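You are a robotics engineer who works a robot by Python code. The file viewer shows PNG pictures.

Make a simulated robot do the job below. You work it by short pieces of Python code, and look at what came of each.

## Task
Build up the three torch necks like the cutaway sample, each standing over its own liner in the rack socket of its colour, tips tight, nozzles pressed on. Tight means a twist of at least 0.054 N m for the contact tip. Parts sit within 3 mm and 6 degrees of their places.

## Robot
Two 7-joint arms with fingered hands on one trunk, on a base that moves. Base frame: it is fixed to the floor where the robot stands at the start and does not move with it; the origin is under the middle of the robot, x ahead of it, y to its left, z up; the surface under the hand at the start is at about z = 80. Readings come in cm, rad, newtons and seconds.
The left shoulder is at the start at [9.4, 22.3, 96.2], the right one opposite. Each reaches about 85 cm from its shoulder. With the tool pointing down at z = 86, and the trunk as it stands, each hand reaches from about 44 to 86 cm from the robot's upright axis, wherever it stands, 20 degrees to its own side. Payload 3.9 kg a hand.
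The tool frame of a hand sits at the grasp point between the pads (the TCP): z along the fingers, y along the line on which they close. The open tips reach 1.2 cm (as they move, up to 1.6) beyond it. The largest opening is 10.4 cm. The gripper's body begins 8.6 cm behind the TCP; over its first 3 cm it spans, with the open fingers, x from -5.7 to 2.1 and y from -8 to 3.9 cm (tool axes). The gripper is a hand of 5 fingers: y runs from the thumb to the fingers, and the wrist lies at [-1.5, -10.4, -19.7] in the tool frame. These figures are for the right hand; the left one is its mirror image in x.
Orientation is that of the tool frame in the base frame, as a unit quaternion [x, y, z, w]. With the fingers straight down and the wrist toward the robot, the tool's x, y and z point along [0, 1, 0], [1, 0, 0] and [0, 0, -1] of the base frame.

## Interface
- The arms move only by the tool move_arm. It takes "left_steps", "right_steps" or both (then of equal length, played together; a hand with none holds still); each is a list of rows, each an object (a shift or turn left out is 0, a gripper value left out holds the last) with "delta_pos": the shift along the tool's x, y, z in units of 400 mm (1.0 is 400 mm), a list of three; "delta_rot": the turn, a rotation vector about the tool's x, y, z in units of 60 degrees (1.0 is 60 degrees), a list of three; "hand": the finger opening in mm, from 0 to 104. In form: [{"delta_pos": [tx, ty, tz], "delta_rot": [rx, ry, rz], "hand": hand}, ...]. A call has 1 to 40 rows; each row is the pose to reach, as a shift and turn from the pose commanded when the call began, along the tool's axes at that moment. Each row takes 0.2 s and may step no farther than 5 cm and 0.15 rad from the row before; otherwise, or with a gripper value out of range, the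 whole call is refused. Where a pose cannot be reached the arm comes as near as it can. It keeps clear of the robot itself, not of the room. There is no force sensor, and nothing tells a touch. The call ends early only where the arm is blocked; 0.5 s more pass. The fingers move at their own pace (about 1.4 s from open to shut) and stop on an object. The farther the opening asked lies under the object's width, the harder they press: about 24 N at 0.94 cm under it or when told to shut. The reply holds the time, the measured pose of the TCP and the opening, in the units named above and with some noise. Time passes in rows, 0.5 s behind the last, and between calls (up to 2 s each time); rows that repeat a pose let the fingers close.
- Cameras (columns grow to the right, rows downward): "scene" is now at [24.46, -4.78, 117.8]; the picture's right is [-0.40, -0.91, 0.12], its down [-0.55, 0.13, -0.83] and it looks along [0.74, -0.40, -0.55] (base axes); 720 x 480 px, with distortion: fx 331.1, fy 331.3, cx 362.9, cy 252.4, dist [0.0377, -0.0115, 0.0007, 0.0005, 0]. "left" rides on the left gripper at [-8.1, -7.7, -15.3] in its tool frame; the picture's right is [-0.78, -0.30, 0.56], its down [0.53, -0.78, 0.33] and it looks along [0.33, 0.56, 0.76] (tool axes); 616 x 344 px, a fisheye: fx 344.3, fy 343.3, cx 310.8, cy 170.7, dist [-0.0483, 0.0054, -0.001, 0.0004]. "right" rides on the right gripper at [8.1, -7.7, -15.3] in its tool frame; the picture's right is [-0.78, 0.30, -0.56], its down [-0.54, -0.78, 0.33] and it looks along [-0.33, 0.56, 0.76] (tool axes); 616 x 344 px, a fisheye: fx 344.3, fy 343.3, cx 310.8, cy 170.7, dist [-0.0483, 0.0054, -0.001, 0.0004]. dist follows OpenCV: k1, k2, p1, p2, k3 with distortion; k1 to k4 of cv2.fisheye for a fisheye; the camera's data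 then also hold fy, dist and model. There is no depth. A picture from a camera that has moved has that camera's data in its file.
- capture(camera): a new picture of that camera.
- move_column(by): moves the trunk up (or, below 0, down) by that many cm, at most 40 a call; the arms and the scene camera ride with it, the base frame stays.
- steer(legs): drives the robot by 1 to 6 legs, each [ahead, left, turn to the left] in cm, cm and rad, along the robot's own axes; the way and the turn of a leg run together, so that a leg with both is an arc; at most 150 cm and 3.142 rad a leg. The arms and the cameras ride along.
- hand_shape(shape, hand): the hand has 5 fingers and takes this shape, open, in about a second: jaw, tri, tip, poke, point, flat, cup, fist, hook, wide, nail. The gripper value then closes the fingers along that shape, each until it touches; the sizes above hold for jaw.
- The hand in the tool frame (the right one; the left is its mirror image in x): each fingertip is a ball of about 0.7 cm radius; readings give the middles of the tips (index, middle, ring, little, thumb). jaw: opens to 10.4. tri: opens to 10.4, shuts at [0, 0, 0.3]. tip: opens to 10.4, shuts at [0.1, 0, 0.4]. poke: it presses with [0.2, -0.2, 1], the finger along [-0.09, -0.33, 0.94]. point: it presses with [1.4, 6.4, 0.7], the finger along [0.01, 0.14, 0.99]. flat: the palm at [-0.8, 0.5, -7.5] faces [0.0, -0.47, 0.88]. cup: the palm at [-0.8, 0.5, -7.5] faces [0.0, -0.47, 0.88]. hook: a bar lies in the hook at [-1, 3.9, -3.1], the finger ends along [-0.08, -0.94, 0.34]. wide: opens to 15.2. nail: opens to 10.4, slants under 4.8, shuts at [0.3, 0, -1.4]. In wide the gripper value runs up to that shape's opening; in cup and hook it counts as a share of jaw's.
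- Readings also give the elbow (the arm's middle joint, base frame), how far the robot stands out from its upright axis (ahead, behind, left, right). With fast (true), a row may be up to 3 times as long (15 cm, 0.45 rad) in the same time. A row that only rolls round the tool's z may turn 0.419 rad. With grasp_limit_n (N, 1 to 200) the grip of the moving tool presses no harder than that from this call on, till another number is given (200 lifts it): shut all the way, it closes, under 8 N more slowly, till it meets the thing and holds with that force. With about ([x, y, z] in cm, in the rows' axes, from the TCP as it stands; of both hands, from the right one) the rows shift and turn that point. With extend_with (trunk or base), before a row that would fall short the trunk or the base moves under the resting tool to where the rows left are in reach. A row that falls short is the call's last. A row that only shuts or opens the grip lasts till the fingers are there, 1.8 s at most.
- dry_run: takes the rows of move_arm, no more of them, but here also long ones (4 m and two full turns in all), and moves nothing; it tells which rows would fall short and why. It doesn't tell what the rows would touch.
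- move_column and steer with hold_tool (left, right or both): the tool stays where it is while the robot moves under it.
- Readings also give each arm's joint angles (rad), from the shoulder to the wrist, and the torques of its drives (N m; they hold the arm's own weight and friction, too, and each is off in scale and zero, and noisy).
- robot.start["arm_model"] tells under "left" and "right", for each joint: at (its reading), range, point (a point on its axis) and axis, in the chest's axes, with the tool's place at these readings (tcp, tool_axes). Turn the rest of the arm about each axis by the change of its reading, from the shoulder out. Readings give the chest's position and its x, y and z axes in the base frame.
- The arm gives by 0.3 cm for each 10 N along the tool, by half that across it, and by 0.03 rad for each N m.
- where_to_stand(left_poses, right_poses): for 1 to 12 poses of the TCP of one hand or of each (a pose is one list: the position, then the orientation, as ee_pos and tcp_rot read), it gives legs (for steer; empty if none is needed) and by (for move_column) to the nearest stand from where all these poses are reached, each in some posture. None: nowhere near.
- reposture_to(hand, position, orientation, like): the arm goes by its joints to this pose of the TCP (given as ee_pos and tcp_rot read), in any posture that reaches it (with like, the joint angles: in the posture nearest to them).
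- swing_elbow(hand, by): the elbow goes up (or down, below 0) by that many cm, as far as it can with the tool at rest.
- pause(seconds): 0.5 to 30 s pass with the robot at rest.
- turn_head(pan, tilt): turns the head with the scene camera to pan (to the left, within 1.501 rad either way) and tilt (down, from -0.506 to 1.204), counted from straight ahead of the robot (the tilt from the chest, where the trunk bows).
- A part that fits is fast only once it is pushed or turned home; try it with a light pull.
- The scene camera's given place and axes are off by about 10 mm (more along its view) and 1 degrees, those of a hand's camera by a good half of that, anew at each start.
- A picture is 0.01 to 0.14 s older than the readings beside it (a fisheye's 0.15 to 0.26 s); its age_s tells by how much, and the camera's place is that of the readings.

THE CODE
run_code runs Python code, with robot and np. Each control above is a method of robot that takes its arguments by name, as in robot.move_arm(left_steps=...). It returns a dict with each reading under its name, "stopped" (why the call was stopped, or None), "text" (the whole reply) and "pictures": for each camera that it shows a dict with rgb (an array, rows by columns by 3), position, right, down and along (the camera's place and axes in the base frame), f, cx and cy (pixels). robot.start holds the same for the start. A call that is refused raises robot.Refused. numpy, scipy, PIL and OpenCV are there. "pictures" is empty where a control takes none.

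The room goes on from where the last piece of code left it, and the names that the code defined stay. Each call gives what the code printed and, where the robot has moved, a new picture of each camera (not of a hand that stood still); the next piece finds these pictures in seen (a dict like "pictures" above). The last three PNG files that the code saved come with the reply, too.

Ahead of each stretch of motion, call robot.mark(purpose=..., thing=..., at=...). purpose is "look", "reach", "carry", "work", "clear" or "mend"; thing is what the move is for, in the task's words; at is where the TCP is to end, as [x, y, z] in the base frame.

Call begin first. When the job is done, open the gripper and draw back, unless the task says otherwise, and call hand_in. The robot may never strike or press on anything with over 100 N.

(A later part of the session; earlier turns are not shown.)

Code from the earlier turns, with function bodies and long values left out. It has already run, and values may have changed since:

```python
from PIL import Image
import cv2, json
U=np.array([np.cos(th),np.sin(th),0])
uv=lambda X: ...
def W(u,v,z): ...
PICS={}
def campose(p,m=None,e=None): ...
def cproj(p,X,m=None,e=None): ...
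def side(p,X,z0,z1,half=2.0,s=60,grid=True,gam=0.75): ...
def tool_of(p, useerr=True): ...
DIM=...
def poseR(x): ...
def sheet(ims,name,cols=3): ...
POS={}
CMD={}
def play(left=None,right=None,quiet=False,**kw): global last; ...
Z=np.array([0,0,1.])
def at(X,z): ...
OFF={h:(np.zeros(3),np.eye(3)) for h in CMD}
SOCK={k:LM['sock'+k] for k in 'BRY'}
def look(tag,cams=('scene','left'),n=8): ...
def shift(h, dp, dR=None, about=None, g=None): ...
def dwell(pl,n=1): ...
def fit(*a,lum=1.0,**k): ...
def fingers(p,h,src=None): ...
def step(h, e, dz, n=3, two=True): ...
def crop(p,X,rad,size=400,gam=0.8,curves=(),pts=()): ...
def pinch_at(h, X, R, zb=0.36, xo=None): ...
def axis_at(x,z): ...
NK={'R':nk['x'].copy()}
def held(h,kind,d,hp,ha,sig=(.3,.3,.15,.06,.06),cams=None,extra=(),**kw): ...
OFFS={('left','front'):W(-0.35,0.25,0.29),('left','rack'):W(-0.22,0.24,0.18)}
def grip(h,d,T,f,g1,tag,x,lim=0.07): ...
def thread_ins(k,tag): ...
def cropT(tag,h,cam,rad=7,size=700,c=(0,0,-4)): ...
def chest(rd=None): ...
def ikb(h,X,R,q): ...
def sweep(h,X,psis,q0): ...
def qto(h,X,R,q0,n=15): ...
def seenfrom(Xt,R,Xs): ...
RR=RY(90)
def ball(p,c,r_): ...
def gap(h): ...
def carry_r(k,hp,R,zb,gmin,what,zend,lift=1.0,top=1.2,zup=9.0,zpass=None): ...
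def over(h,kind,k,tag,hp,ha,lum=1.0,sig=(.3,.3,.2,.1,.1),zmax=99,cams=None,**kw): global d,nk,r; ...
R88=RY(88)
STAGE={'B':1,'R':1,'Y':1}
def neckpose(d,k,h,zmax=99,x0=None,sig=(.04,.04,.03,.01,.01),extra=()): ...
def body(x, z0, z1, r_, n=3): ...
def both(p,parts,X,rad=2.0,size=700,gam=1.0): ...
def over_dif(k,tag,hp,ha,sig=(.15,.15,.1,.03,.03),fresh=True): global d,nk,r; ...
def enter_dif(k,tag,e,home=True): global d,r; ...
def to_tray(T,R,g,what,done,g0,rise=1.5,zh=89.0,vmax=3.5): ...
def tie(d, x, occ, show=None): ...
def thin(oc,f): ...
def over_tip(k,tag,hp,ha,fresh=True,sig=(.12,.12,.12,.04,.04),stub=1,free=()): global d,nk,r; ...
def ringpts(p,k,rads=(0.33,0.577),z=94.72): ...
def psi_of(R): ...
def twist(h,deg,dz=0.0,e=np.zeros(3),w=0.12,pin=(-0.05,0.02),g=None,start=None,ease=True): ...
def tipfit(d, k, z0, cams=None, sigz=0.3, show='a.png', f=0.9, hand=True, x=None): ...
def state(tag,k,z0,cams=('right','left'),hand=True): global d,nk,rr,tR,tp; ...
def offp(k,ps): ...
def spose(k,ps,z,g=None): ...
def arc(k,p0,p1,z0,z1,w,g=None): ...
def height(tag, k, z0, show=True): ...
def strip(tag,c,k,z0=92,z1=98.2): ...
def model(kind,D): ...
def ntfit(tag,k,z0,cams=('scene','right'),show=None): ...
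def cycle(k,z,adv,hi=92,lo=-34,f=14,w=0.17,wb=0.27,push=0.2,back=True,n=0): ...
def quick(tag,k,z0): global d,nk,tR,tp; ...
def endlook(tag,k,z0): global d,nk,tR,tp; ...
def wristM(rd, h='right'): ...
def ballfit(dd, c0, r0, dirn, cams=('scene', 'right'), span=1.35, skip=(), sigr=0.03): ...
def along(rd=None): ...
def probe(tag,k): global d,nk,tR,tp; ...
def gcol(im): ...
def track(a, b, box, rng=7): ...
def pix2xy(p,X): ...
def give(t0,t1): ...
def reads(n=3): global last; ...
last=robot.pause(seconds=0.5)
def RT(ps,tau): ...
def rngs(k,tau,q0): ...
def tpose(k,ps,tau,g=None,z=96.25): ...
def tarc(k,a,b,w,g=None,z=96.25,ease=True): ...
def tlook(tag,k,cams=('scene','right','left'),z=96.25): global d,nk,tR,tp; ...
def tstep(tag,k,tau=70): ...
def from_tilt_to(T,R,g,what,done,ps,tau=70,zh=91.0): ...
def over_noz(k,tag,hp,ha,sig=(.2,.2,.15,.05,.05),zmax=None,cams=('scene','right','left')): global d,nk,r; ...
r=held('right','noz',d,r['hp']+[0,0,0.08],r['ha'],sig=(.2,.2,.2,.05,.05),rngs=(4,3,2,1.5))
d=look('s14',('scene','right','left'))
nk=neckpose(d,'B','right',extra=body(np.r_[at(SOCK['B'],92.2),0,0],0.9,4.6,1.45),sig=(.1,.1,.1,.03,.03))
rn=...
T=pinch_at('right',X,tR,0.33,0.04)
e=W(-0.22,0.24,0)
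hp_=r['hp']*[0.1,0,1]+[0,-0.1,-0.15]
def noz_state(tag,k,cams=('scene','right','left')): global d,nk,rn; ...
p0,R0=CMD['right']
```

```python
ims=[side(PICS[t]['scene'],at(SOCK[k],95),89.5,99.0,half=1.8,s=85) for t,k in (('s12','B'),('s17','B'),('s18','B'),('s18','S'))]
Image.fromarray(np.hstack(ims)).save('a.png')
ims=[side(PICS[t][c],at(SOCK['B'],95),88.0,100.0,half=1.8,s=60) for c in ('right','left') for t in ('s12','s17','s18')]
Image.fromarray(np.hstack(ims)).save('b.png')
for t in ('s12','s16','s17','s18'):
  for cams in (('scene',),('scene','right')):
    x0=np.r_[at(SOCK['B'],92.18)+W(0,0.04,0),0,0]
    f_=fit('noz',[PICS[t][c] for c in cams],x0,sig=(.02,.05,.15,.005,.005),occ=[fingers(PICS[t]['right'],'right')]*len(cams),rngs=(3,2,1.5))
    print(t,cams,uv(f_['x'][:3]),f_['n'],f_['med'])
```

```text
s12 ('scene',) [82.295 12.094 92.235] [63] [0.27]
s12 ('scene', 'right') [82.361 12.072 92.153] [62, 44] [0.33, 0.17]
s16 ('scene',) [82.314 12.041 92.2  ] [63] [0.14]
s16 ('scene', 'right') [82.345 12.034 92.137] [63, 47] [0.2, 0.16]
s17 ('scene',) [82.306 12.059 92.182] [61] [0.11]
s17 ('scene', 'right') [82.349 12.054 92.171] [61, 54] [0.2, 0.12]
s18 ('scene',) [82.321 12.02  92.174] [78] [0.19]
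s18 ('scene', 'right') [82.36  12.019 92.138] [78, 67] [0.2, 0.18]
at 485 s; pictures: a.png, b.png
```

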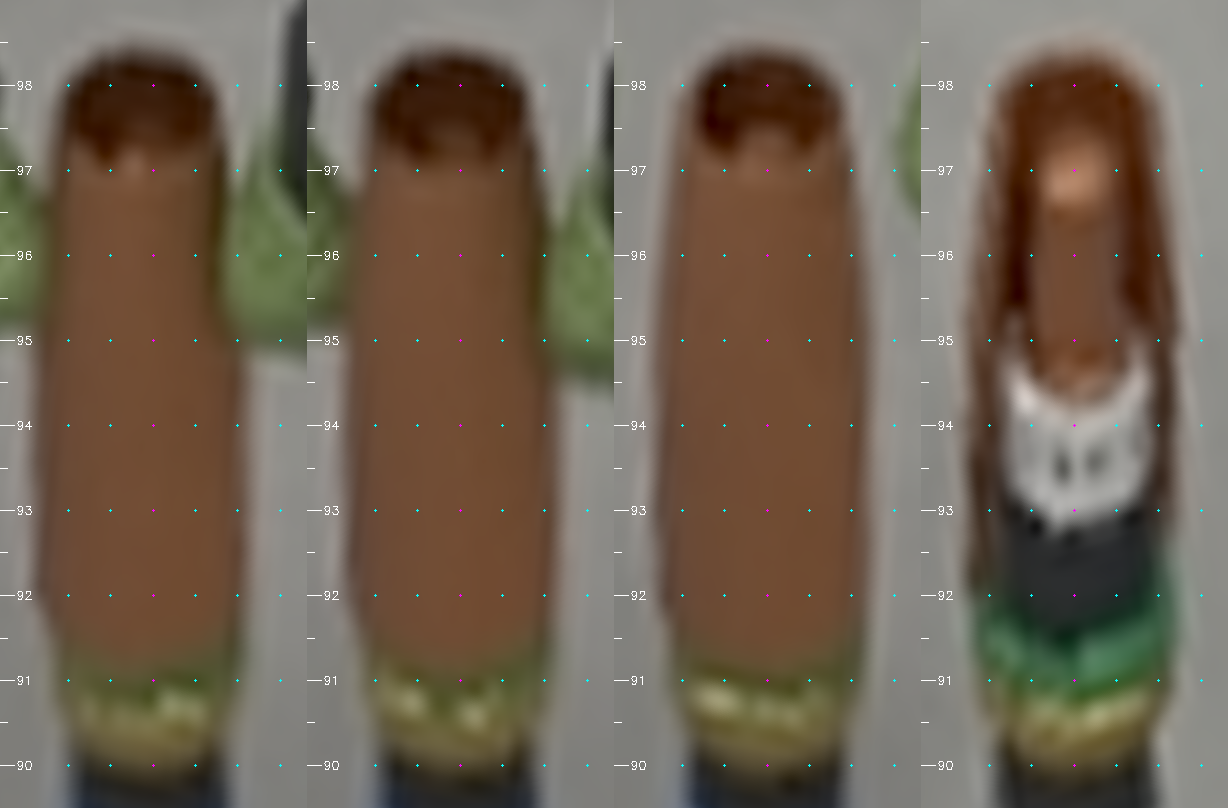

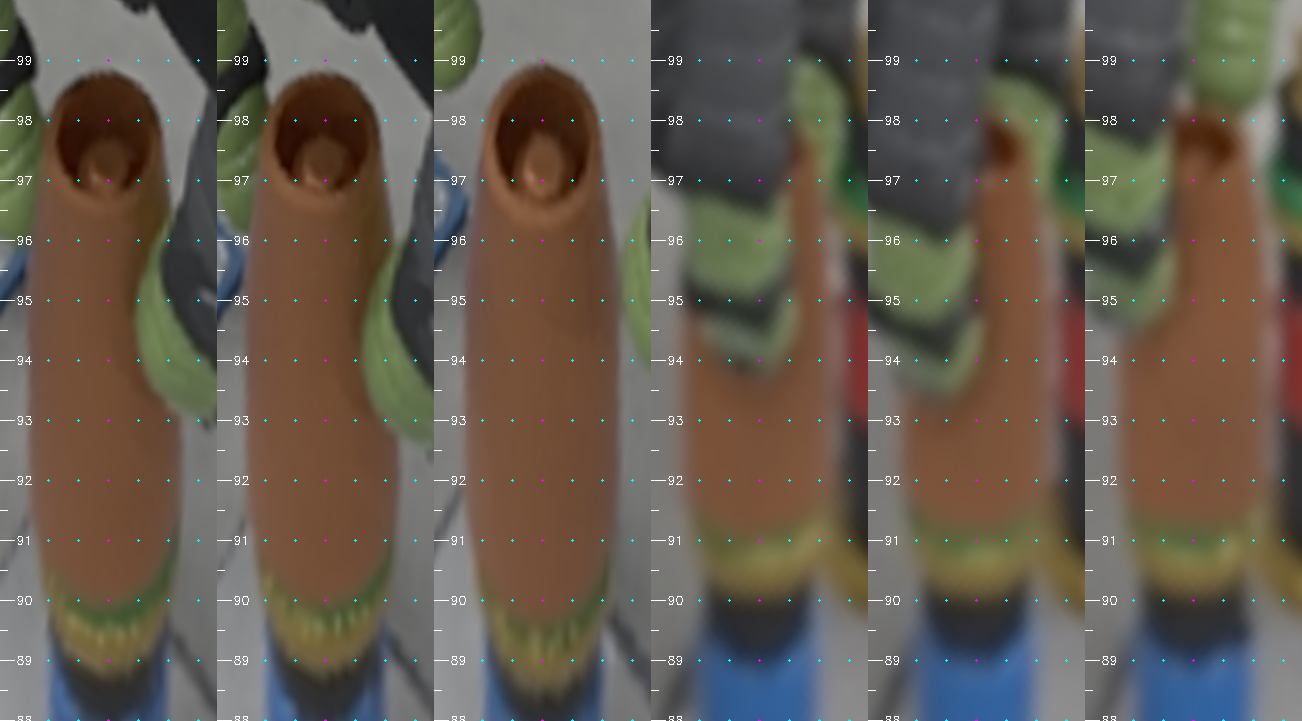

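```python
print(last['right_fingertips'])
print({k:uv(v) for k,v in POS.items() if k[:3] in ('dif','tip','noz')})
print({k:uv(v).round(2) for k,v in OFFS.items()})
print({k:(uv(v[:3]),v[3:]) for k,v in NK.items()})
print(uv(CMD['right'][0]), OFF['right'])
```

```text
[[0.05, 2.57, 0.34], [-0.91, -0.41, -5.0], [-2.5, -0.7, -5.8], [-3.7, -0.71, -6.52], [-0.01, -2.49, 0.36]]
{'dif0': array([ 65.417, -26.211,  80.48 ]), 'dif1': array([ 64.11, -32.1 ,  80.48]), 'dif2': array([ 66.09 , -39.056,  80.48 ]), 'noz0': array([ 70.349, -25.408,  80.5  ]), 'noz1': array([ 80.042, -29.64 ,  80.48 ]), 'noz2': array([ 70.608, -36.372,  80.48 ]), 'tip0': array([ 74.31, -25.58,  80.48]), 'tip1': array([ 74.338, -32.619,  80.48 ]), 'tip2': array([ 74.347, -39.624,  80.48 ])}
{('left', 'front'): array([-0.28,  0.21,  0.27]), ('left', 'rack'): array([-0.15,  0.3 ,  0.18]), ('right', 'front'): array([-0.1 ,  0.22,  0.18]), ('right', 'rack'): array([-0.1 ,  0.28,  0.17])}
{'R': (array([82.263,  3.988, 81.738]), array([ 0.001, -0.001])), 'B': (array([82.32 , 11.955, 81.73 ]), array([0., 0.])), 'Y': (array([82.357, -4.034, 81.682]), array([0.001, 0.001])), 'S': (array([ 82.303, -12.041,  81.714]), array([0., 0.]))}
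[82.545 11.874 97.619] (array([-0.032,  0.183,  0.161]), array([[ 1.   ,  0.001, -0.001],
       [-0.001,  1.   ,  0.   ],
       [ 0.001, -0.   ,  1.   ]]))
at 485 s; pictures: none, as the robot has not moved
```

```python
def refit(kind,name,tag,zg,zb=0.33,xo=0.04,D=None,**kw):
    global d,T,f_
    d=look(tag,('scene','right'));oc=fingers(d['right'],'right')
    kw2=dict(kw); 
    if D: kw2['D']=D
    f_=fit(kind,list(d.values()),np.r_[POS[name],0,0],sig=(.2,.2,.02,.004,.004),occ=[oc]*2,rngs=(5,3,2,1.5),**kw2)
    tp,tR=tool_of(d['right']);print(name,uv(f_['x'][:3]),'was',uv(POS[name]),f_['n'],f_['med'],'tcp',uv(tp),'off',uv(tp-CMD['right'][0]))
    POS[name]=at(f_['x'][:3],POS[name][2]);T=pinch_at('right',POS[name]+zg*Z,RR,zb,xo);print('correction',uv(T-tp));sheet(f_['ims'],'a.png',2)
OFF['right']=(OFF['right'][0],np.eye(3))
T=pinch_at('right',POS['dif0']+0.88*Z,RR,0.33,0.04)
to_tray(T,RR,27,'gas diffuser for the red neck',None,36,rise=1.6,zh=89)
refit('dif','dif0','t1',0.88)
```

```text
right n 23 t 490.3 at [ 65.39 -26.4   81.85] err [-0.17  0.03  0.34] [ 0.001 -0.004 -0.001] w 2.7 tips [-0.03, 2.0, 0.39] [0.0, -2.2, 0.25] q [ 1.11  1.2  -1.25  1.73  1.97 -1.14 -1.23] chest 113.24
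t1 scene n 107 8 med 0.28 err [ 0.01 -0.03 -0.  ] [ 0.   0.1 -0.1]
t1 right n 59 3 med 0.30 err [-0.04  0.03 -0.05] [ 0.2  0.6 -1. ]
dif0 [ 65.392 -26.176  80.514] was [ 65.417 -26.211  80.48 ] [52, 51] [0.16, 0.34] tcp [ 65.396 -26.387  81.817] off [-0.161  0.044  0.307]
correction [ 0.035  0.211 -0.127]
at 490 s; pictures: scene, right, a.png
```

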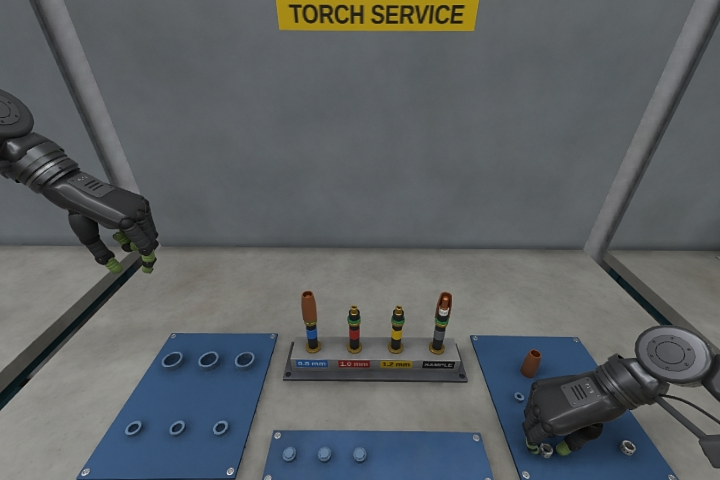

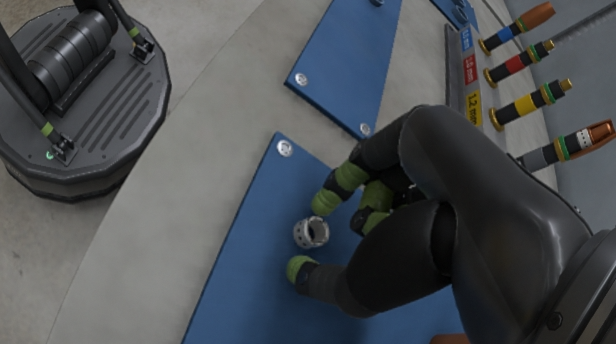

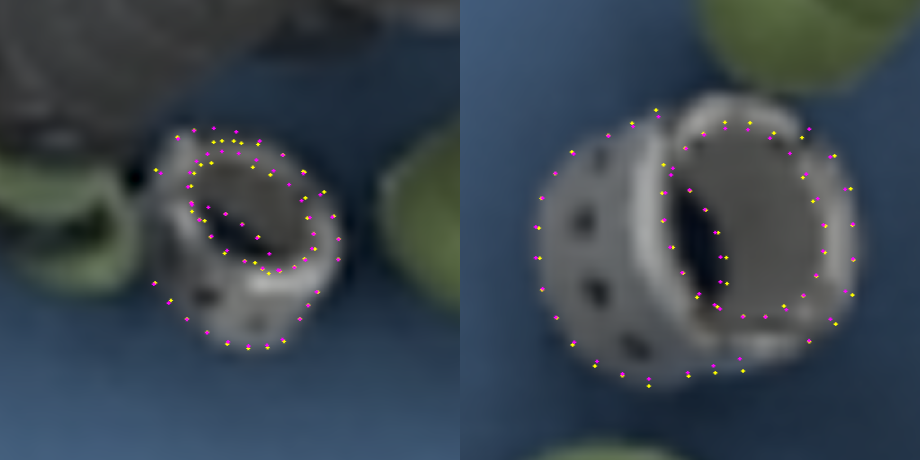

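```python
ims=[crop(d['right'],POS['dif0']+0.6*Z,1.6,450,gam=0.9),crop(d['scene'],POS['dif0']+0.6*Z,1.6,450,gam=0.9),crop(d['scene'],POS['dif2']+0.6*Z,1.6,450,gam=0.9),
 crop(d['right'],at(SOCK['S'],94.6),2.2,450,gam=0.9),crop(d['scene'],at(SOCK['S'],94.6),2.2,450,gam=0.9)]
print([k for k in PICS][-60:])
sheet(ims,'a.png',3)
```

```text
['n2', 'n3', 'n4', 'n5', 'n6', 'n7', 'n8', 'n9', 'n10', 'n11', 'n12', 'n13', 'n140', 'n141', 'n15', 'n16', 'o0', 'o1', 'o2', 'o3', 'o4', 'p0', 'p1', 'p2', 'p3', 'p4', 'p5', 'p6', 'q0', 'q1', 'q2', 'q6', 'r0', 'r1', 'r2', 'r3', 'r4', 'r5', 'r6', 'r7', 'r8', 'r9', 'r10', 'r11', 's4', 's5', 's6', 's7', 's8', 's9', 's10', 's11', 's12', 's13', 's14', 's15', 's16', 's17', 's18', 't1']
at 490 s; pictures: a.png
```

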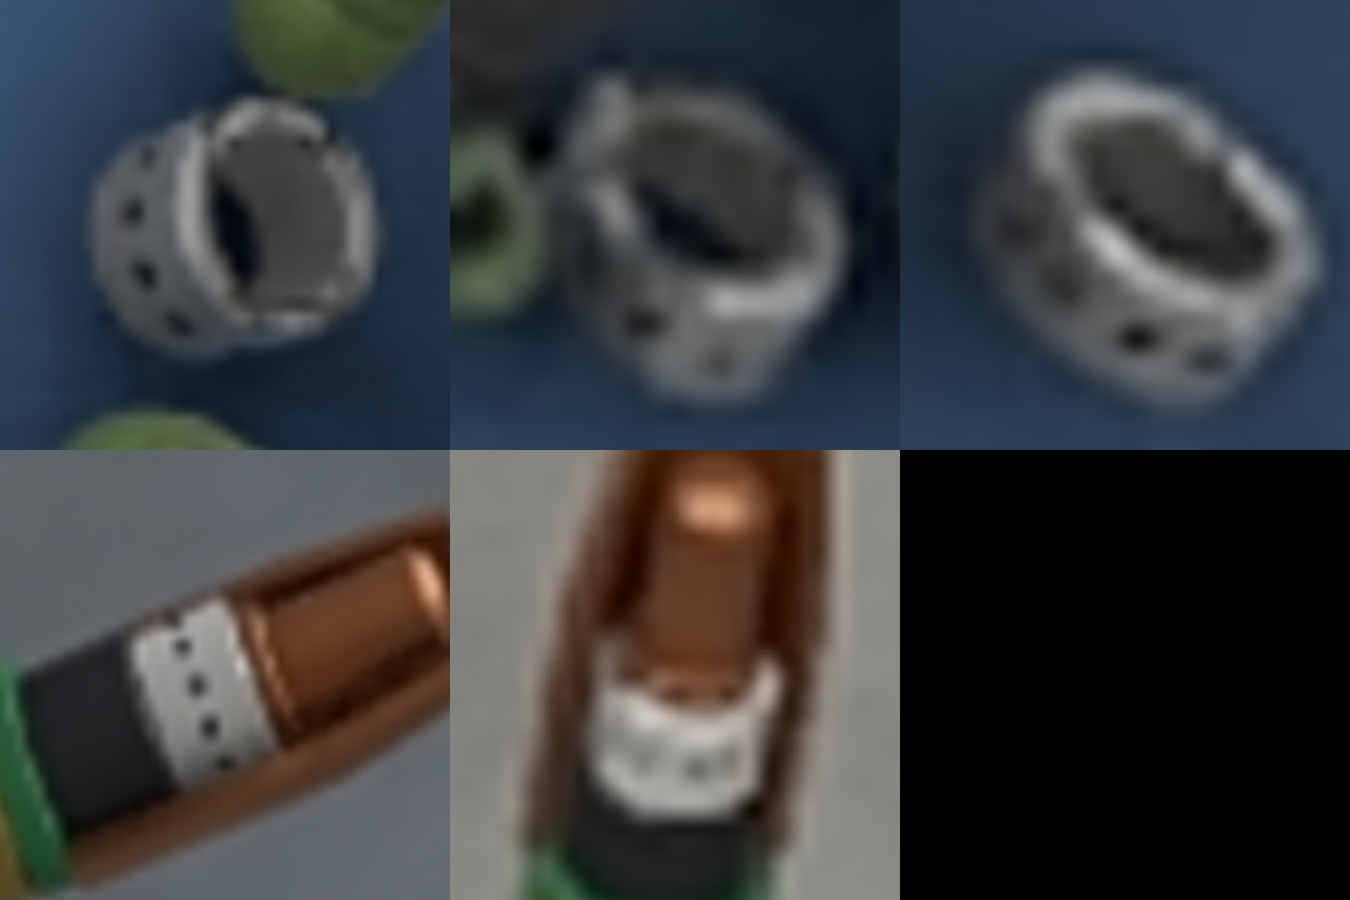

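```python
ims=[]
for t in PICS:
    if 'right' in PICS[t]:
        p=PICS[t]['right'];c,Rc=campose(p);dist=np.linalg.norm(c-POS['dif0']);q=cproj(p,(POS['dif0']+0.6*Z)[None])[0]
        if dist<27 and 20<q[0]<596 and 20<q[1]<324 and (POS['dif0']-c)@Rc[:,2]>0: ims.append((dist,t,crop(p,POS['dif0']+0.6*Z,1.5,330,gam=0.9)))
ims.sort(key=lambda a:a[0]);print([(round(a[0],1),a[1]) for a in ims])
sheet([a[2] for a in ims[:12]],'a.png',4)
```

```text
[(np.float64(18.9), 'n2'), (np.float64(19.1), 'n1'), (np.float64(20.0), 't1'), (np.float64(20.9), 'n3'), (np.float64(21.0), 's5'), (np.float64(21.0), 's4'), (np.float64(23.1), 'm2'), (np.float64(23.2), 'm1')]
at 490 s; pictures: a.png
```

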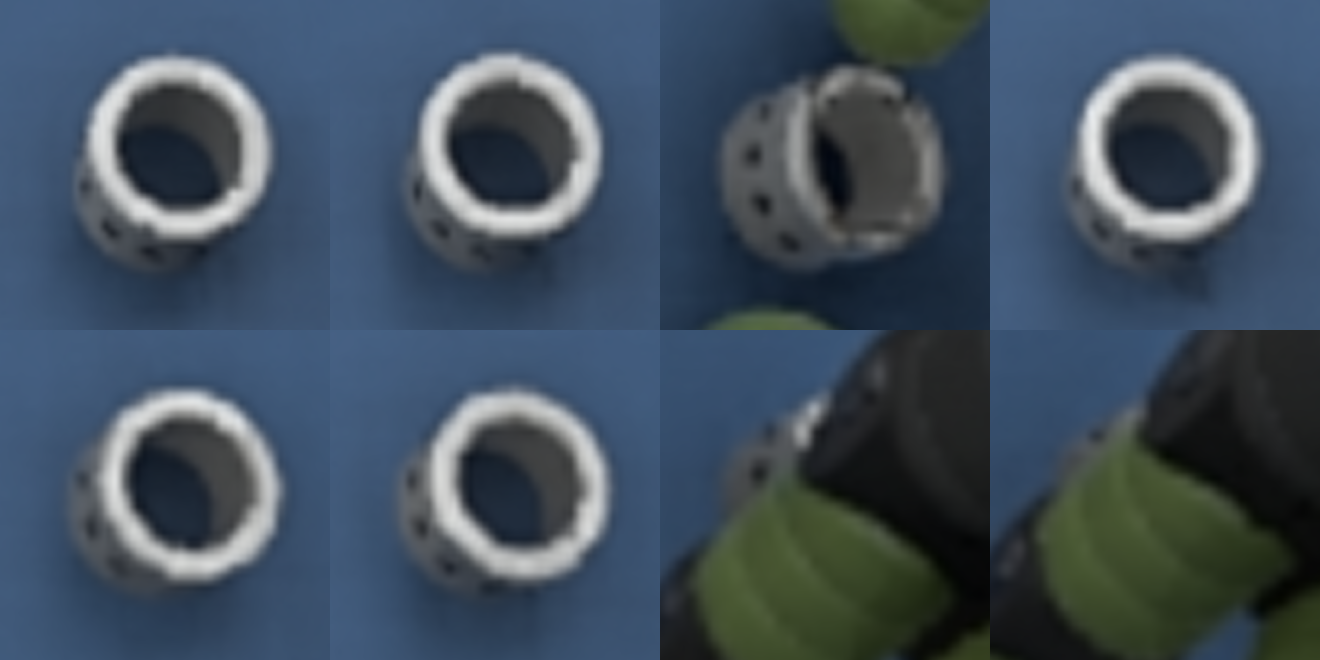

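```python
d,hp,ha=grip('right',d,T,6,23,'t2',np.r_[POS['dif0'],0,0])
r=held('right','dif',d,hp,ha,sig=(.15,.15,.1,.03,.03),rngs=(3,2,1.5),minst=2.5);print(gap('right'));sheet(r['ims'],'a.png',2)
```

```text
right n 2 t 491.2 at [ 65.53 -26.22  81.68] err [-0.07 -0.    0.3 ] [-0.001 -0.004 -0.001] w 2.48 tips [0.14, 1.4, 0.15] [0.0, -1.57, 0.14] q [ 1.11  1.2  -1.25  1.73  1.96 -1.14 -1.23] chest 113.24
t2 scene n 108 8 med 0.27 err [ 0.02 -0.04  0.  ] [ 0.1  0.3 -0. ]
t2 right n 55 3 med 0.31 err [0.04 0.02 0.02] [-0.  -0.4 -0.5]
in hand [0.062 0.096 1.239] [-0.005 -0.001 -1.   ] [0.14, 1.4, 0.15] [0.0, -1.57, 0.14]
dif at [ 65.352 -26.288  80.552] lean [ 0.006 -0.001] in hand [ 0.101 -0.015  1.167] [-0.011 -0.001 -1.   ] n [33, 32] [0.13, 0.21] sd [0.012 0.009 0.017 0.011 0.008]
2.9699999999999998
at 491 s; pictures: scene, a.png
```

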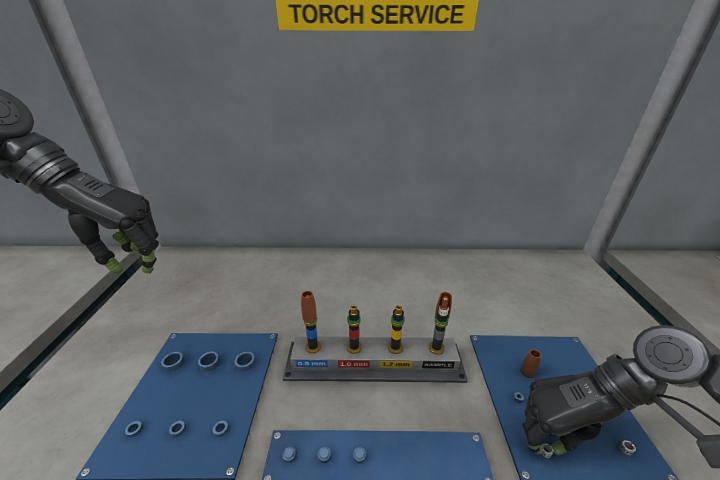

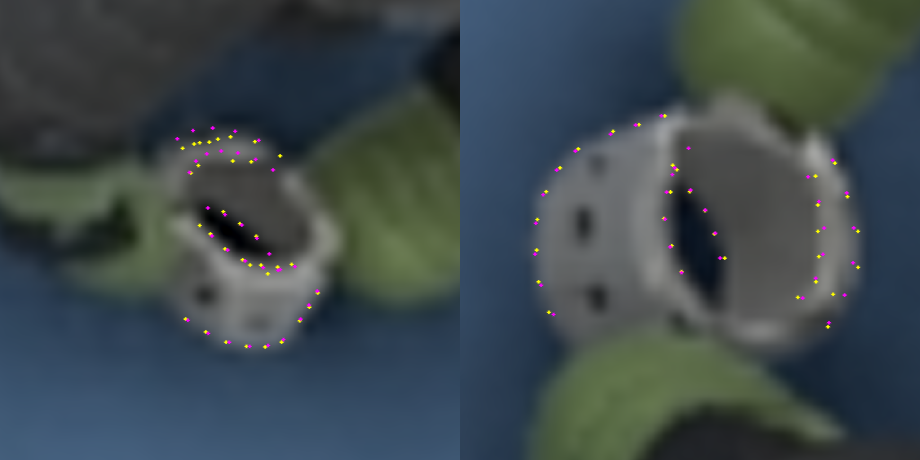

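```python
hp,ha=r['hp'],np.array([0,0,-1.])
NK['R']=np.r_[at(SOCK['R'],81.72),0,0];NK['Y']=np.r_[at(SOCK['Y'],81.72),0,0]
if carry_r('R',hp,R88,95.4,2.3,'gas diffuser for the red neck',93.55):
    rd0=last;over_dif('R','t3',hp,ha)
```

```text
right n 2 t 492.7 at [ 65.51 -25.89  82.45] err [-0.08  0.33  0.07] [ 0.003 -0.004 -0.001] w 1.44 tips [0.1, 1.3, 0.31] [-0.02, -1.38, 0.31] q [ 1.12  1.2  -1.24  1.74  1.96 -1.15 -1.22] chest 113.23
right n 21 t 497.6 at [82.55  3.87 96.35] err [ 0.03  0.17 -0.05] [-0.002 -0.     0.005] w 1.39 tips [0.15, 1.28, 0.38] [0.1, -1.4, 0.25] q [ 1.56  0.22 -1.25  0.98  1.8  -1.32 -0.82] chest 113.27
t3 scene n 100 7 med 0.28 err [ 0.01 -0.02  0.01] [ 0.1  0.2 -0.3]
t3 right n 44 3 med 0.28 err [-0.01  0.04  0.03] [ 0.2 -0.5 -0.6]
dif at [82.288  3.874 95.321] lean [-0.036 -0.001] in hand [ 0.16  -0.115  1.14 ] [ 0.034 -0.002 -0.999] n [31, 26] [0.35, 0.1] sd [0.021 0.011 0.028 0.013 0.009]
neck R [82.283  3.938 81.699] lean [-0.001 -0.001] top [82.274  3.922] [121, 108] [0.11, 0.31]
off [ 0.015 -0.047] F [0. 0. 0.]
at 498 s; pictures: scene, right, a.png
```

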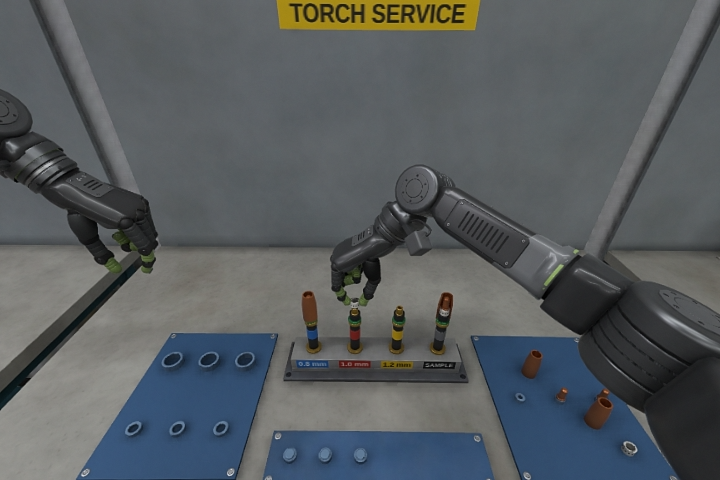

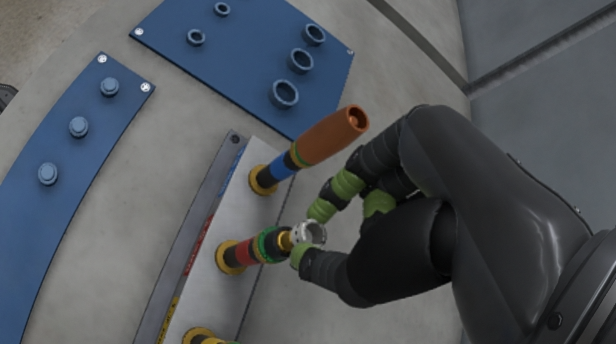

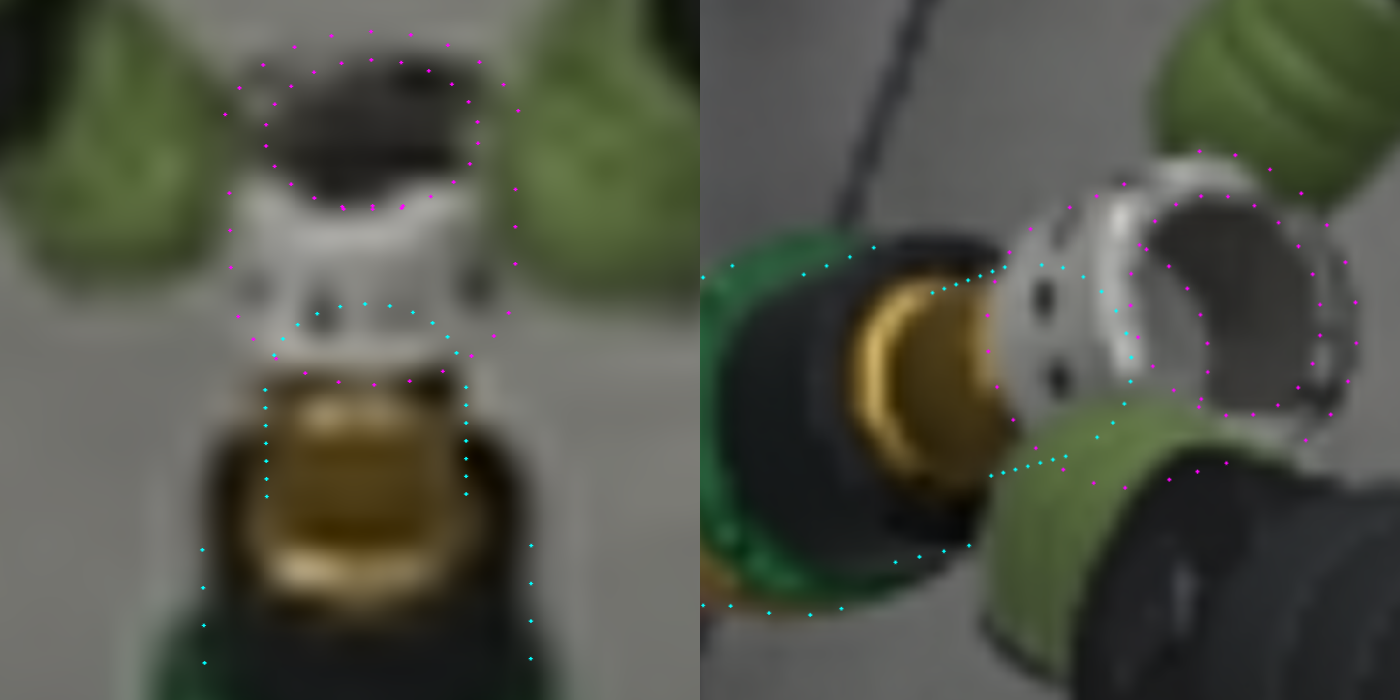

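```python
hp,ha=r['hp'],r['ha']
step('right',-r['off'],r['x'][2]-94.97)
over_dif('R','t4',hp,ha)
```

```text
right n 5 t 498.7 at [82.56  3.98 96.16] err [0.06 0.24 0.11] [-0.002 -0.     0.005] w 1.35 tips [0.15, 1.28, 0.38] [0.02, -1.41, 0.25] q [ 1.56  0.22 -1.25  0.99  1.8  -1.31 -0.82] chest 113.27
t4 scene n 98 7 med 0.27 err [ 0.01 -0.02  0.  ] [ 0.1  0.3 -0.4]
t4 right n 44 3 med 0.27 err [ 0.03  0.07 -0.  ] [ 0.5 -1.4 -1.3]
dif at [82.382  3.801 94.797] lean [0.003 0.068] in hand [ 0.048 -0.074  1.333] [-0.001  0.068 -0.998] n [26, 25] [0.3, 0.3] sd [0.023 0.012 0.031 0.017 0.01 ]
neck R [82.308  3.937 81.686] lean [-0.002 -0.002] top [82.282  3.905] [118, 105] [0.12, 0.31]
off [ 0.1   -0.104] F [ 0.048  0.529 -0.461]
at 499 s; pictures: scene, right, a.png
```

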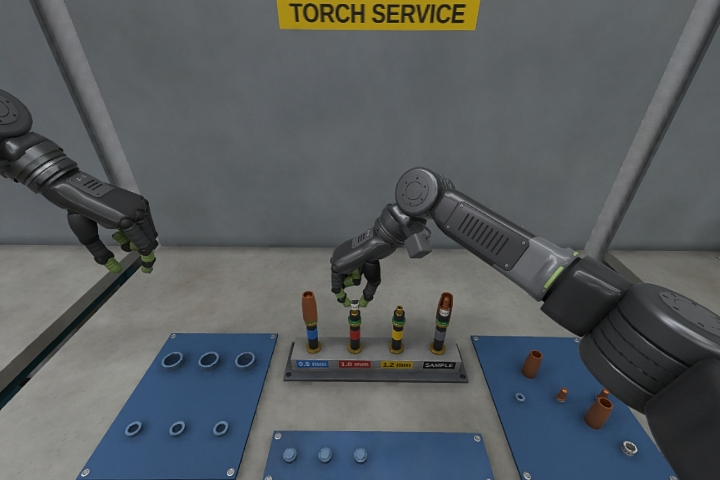

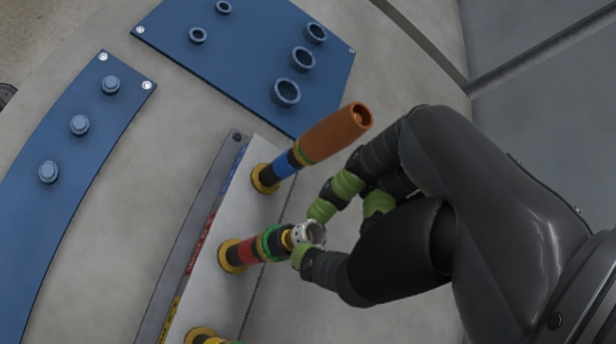

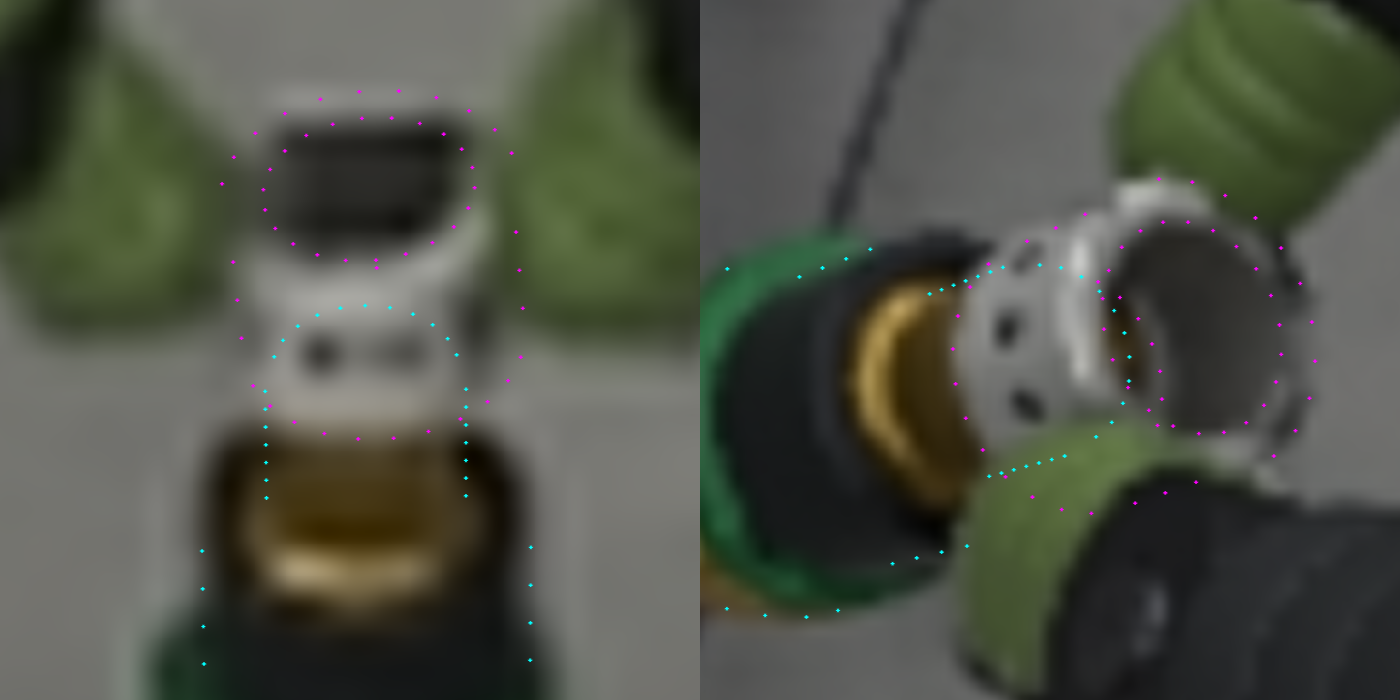

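```python
d=look('t4b',('scene','right','left'),n=12)
hp0=np.array([0.12,-0.08,1.17]);ha0=np.array([0.01,0,-1.])
for cams in (('scene','right'),('scene','right','left')):
    r=held('right','dif',d,hp0,ha0,sig=(.05,.05,.05,.015,.008),rngs=(2,1.5,1.2),minst=2.5,cams=cams)
    nk=neckpose({c:d[c] for c in cams},'R','right',extra=body(r['x'],0.5,0.7,0.97))
    r['off']=r['x'][:3]-axis_at(nk['x'],r['x'][2]);print('off',uv(r['off'])[:2])
X=axis_at(nk['x'],94.7)
sheet([cv2.resize(both(d[c],[('dif',r['x'],None,(255,0,255)),('neck',nk['x'],dict(DIM['neck'],stage=1),(0,255,255))],X),(600,600)) for c in d],'a.png',3)
```

```text
t4b scene n 99 7 med 0.27 err [ 0.01 -0.02  0.  ] [ 0.1  0.3 -0.4]
t4b right n 44 3 med 0.26 err [ 0.03  0.07 -0.  ] [ 0.5 -1.3 -1.4]
t4b left n 79 5 med 0.30 err [0.1  0.05 0.03] [ 1.5 -1.7 -0.7]
dif at [82.349  3.845 94.874] lean [-0.01  -0.001] in hand [ 0.082 -0.03   1.256] [ 0.01  -0.002 -1.   ] n [29, 23] [0.31, 0.19] sd [0.019 0.011 0.025 0.012 0.006]
neck R [82.304  3.94  81.684] lean [-0.001 -0.003] top [82.289  3.901] [118, 103] [0.11, 0.29]
off [ 0.061 -0.055]
dif at [82.354  3.854 94.86 ] lean [-0.01  -0.001] in hand [ 0.077 -0.021  1.269] [ 0.01  -0.002 -1.   ] n [29, 23, 3] [0.3, 0.22, 0.3] sd [0.017 0.011 0.023 0.012 0.006]
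neck R [82.303  3.939 81.704] lean [-0.003 -0.004] top [82.269  3.889] [118, 103, 104] [0.11, 0.29, 0.21]
off [ 0.085 -0.034]
at 499 s; pictures: a.png
```

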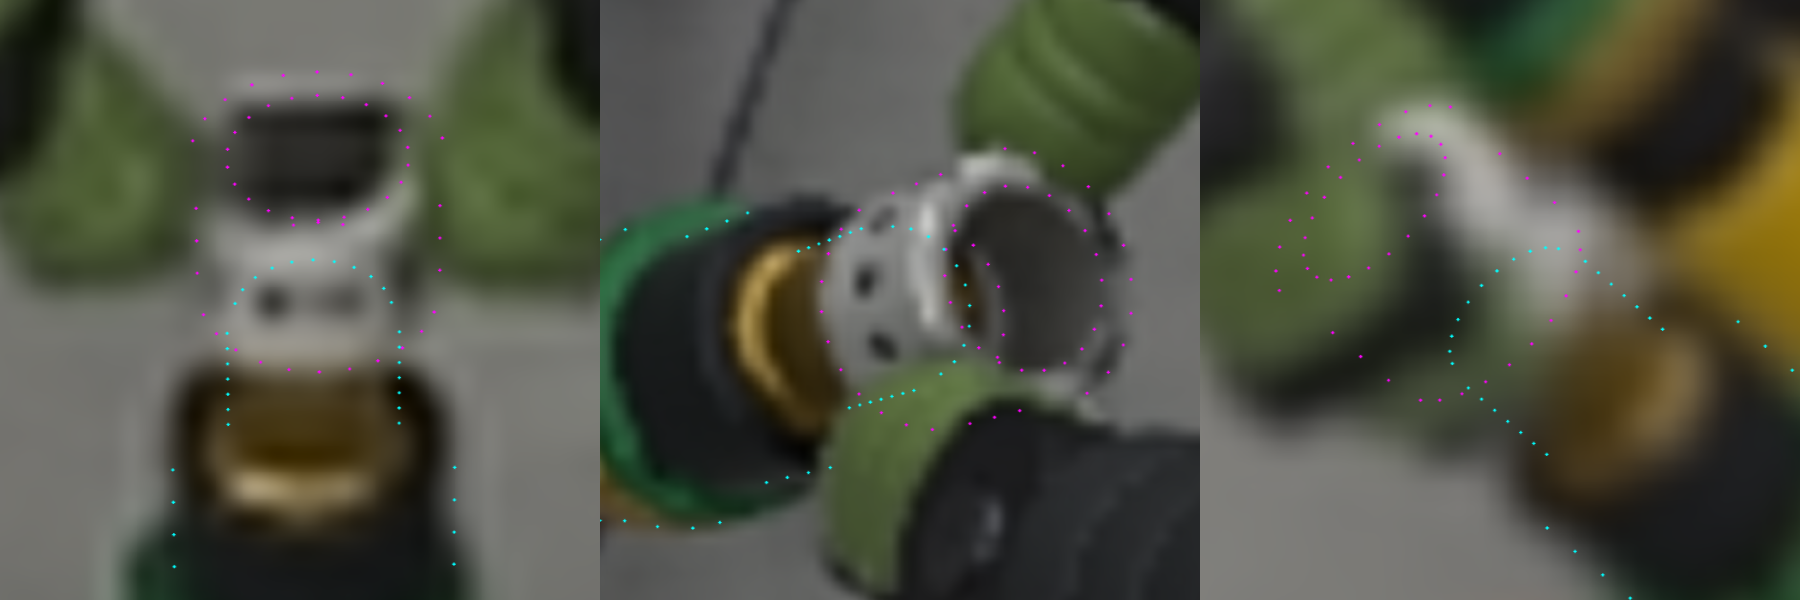

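```python
r['x'][2]=94.92;r['hp']=np.array([0.11,-0.06,1.2]);r['ha']=ha0
enter_dif('R','t5',W(-0.04,0.025,0))
```

```text
right n 6 t 500.2 at [82.39  4.04 95.53] err [-0.08  0.27  0.1 ] [-0.002 -0.     0.005] w 1.38 tips [0.15, 1.28, 0.38] [0.02, -1.41, 0.25] q [ 1.55  0.22 -1.26  0.99  1.79 -1.3  -0.82] chest 113.27
t5a scene n 97 7 med 0.26 err [ 0.01 -0.02 -0.  ] [ 0.   0.3 -0.3]
t5a right n 43 3 med 0.26 err [0.09 0.01 0.01] [ 0.2 -2.  -0.1]
dif at [82.281  3.946 94.302] lean [0.011 0.01 ] in hand [ 0.093 -0.041  1.27 ] [-0.012  0.009 -1.   ] n [27, 23] [0.2, 0.15] sd [0.022 0.013 0.029 0.017 0.01 ]
neck R [82.295  3.93  81.7  ] lean [0.001 0.002] top [82.304  3.95 ] [110, 101] [0.2, 0.3]
off [-0.023 -0.004] F [ 0.326  0.511 -0.387]
right n 5 t 501.3 at [82.38  4.12 94.85] err [-0.09  0.35  0.34] [0.    0.    0.005] w 1.51 tips [0.14, 1.17, 0.37] [-0.05, -1.6, 0.31] q [ 1.55  0.22 -1.29  0.99  1.82 -1.28 -0.83] chest 113.14
t5b scene n 98 7 med 0.26 err [-0.01 -0.02 -0.  ] [-0.  -0.3 -0.4]
t5b right n 42 3 med 0.28 err [ 0.   -0.03  0.03] [-0.2 -0.2 -1.8]
dif at [82.276  3.904 93.733] lean [-0.016 -0.007] in hand [ 0.086 -0.13   1.119] [ 0.014 -0.006 -1.   ] n [31, 30] [0.28, 0.29] sd [0.023 0.012 0.029 0.012 0.009]
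neck R [82.291  3.939 81.709] lean [ 0.002 -0.002] top [82.311  3.912] [107, 99] [0.2, 0.23]
off [-0.034 -0.01 ] F [ 0.842  0.357 -3.066]
at 501 s; pictures: scene, right, a.png
```

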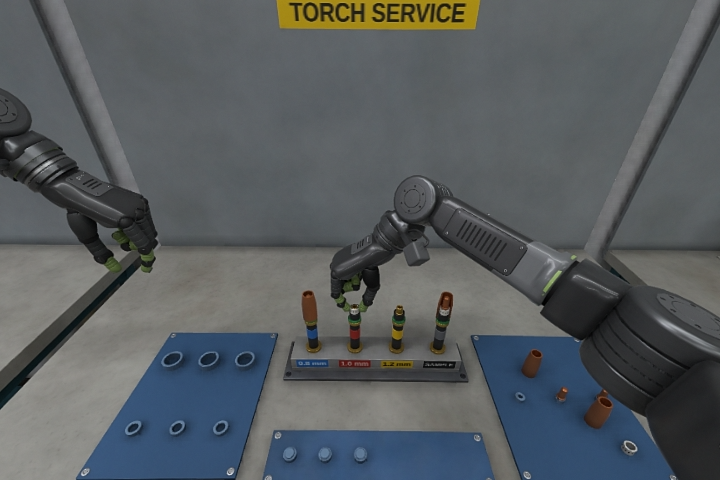

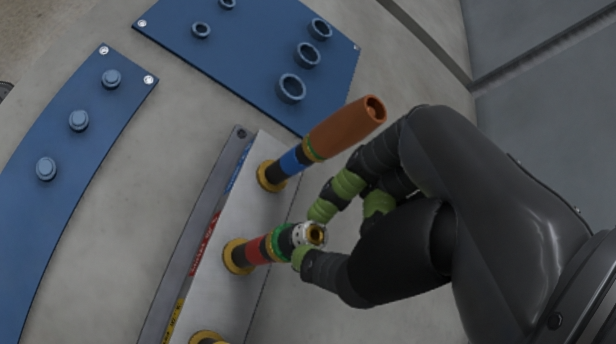

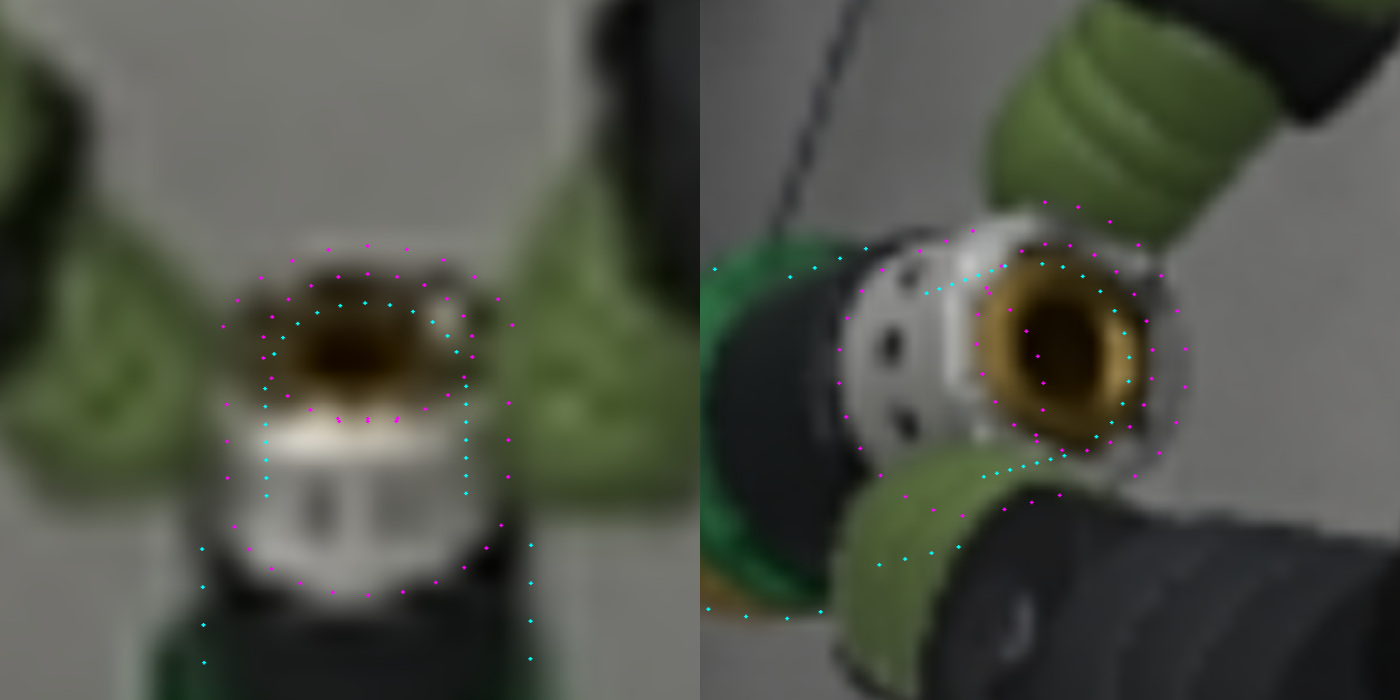

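```python
tags=list(PICS);i=tags.index('m1');print(tags[i:i+16])
c=[t for t in tags[i:i+12] if t.startswith('m')][-1];print(c)
ims=[side(PICS[t][cam],at(SOCK[k],95),90.0,97,half=1.6,s=90) for cam in ('scene','right') for t,k in ((c,'B'),('t5b','R'))]
Image.fromarray(np.hstack(ims)).save('a.png')
```

```text
['m1', 'm2', 'm3', 'm4', 'm5a', 'm5b', 'n1', 'n2', 'n3', 'n4', 'n5', 'n6', 'n7', 'n8', 'n9', 'n10']
m5b
at 501 s; pictures: a.png
```

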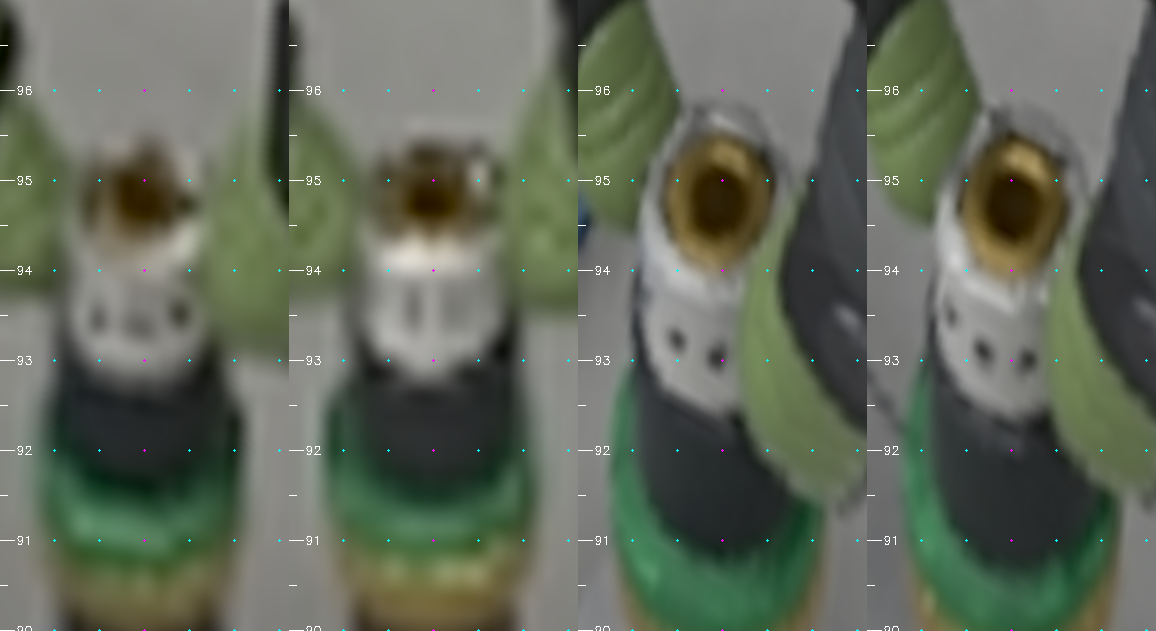

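```python
STAGE['R']=2
T=pinch_at('right',POS['tip1']+2.35*Z,RR,0.33,0.04)
to_tray(T,RR,22,'contact tip for the red neck','gas diffuser on the red neck',28,rise=1.8,zh=89.5)
refit('tip','tip1','u1',2.35,zmin=1.15)
```

```text
right n 22 t 508.2 at [ 74.38 -32.47  83.12] err [-0.1   0.36  0.14] [-0.002 -0.     0.003] w 2.29 tips [-0.04, 1.78, 0.42] [0.0, -1.94, 0.35] q [ 1.23  1.   -1.19  1.21  2.   -1.41 -1.46] chest 113.03
u1 scene n 104 6 med 0.26 err [ 0.01 -0.03  0.01] [ 0.1  0.2 -0.2]
u1 right n 39 3 med 0.41 err [ 0.01 -0.07 -0.05] [ 0.4 -1.1  0.7]
tip1 [ 74.263 -32.565  80.508] was [ 74.338 -32.619  80.48 ] [31, 36] [0.29, 0.18] tcp [ 74.424 -32.539  83.153] off [-0.054  0.299  0.173]
correction [-0.121 -0.026  0.007]
at 508 s; pictures: scene, right, a.png
```

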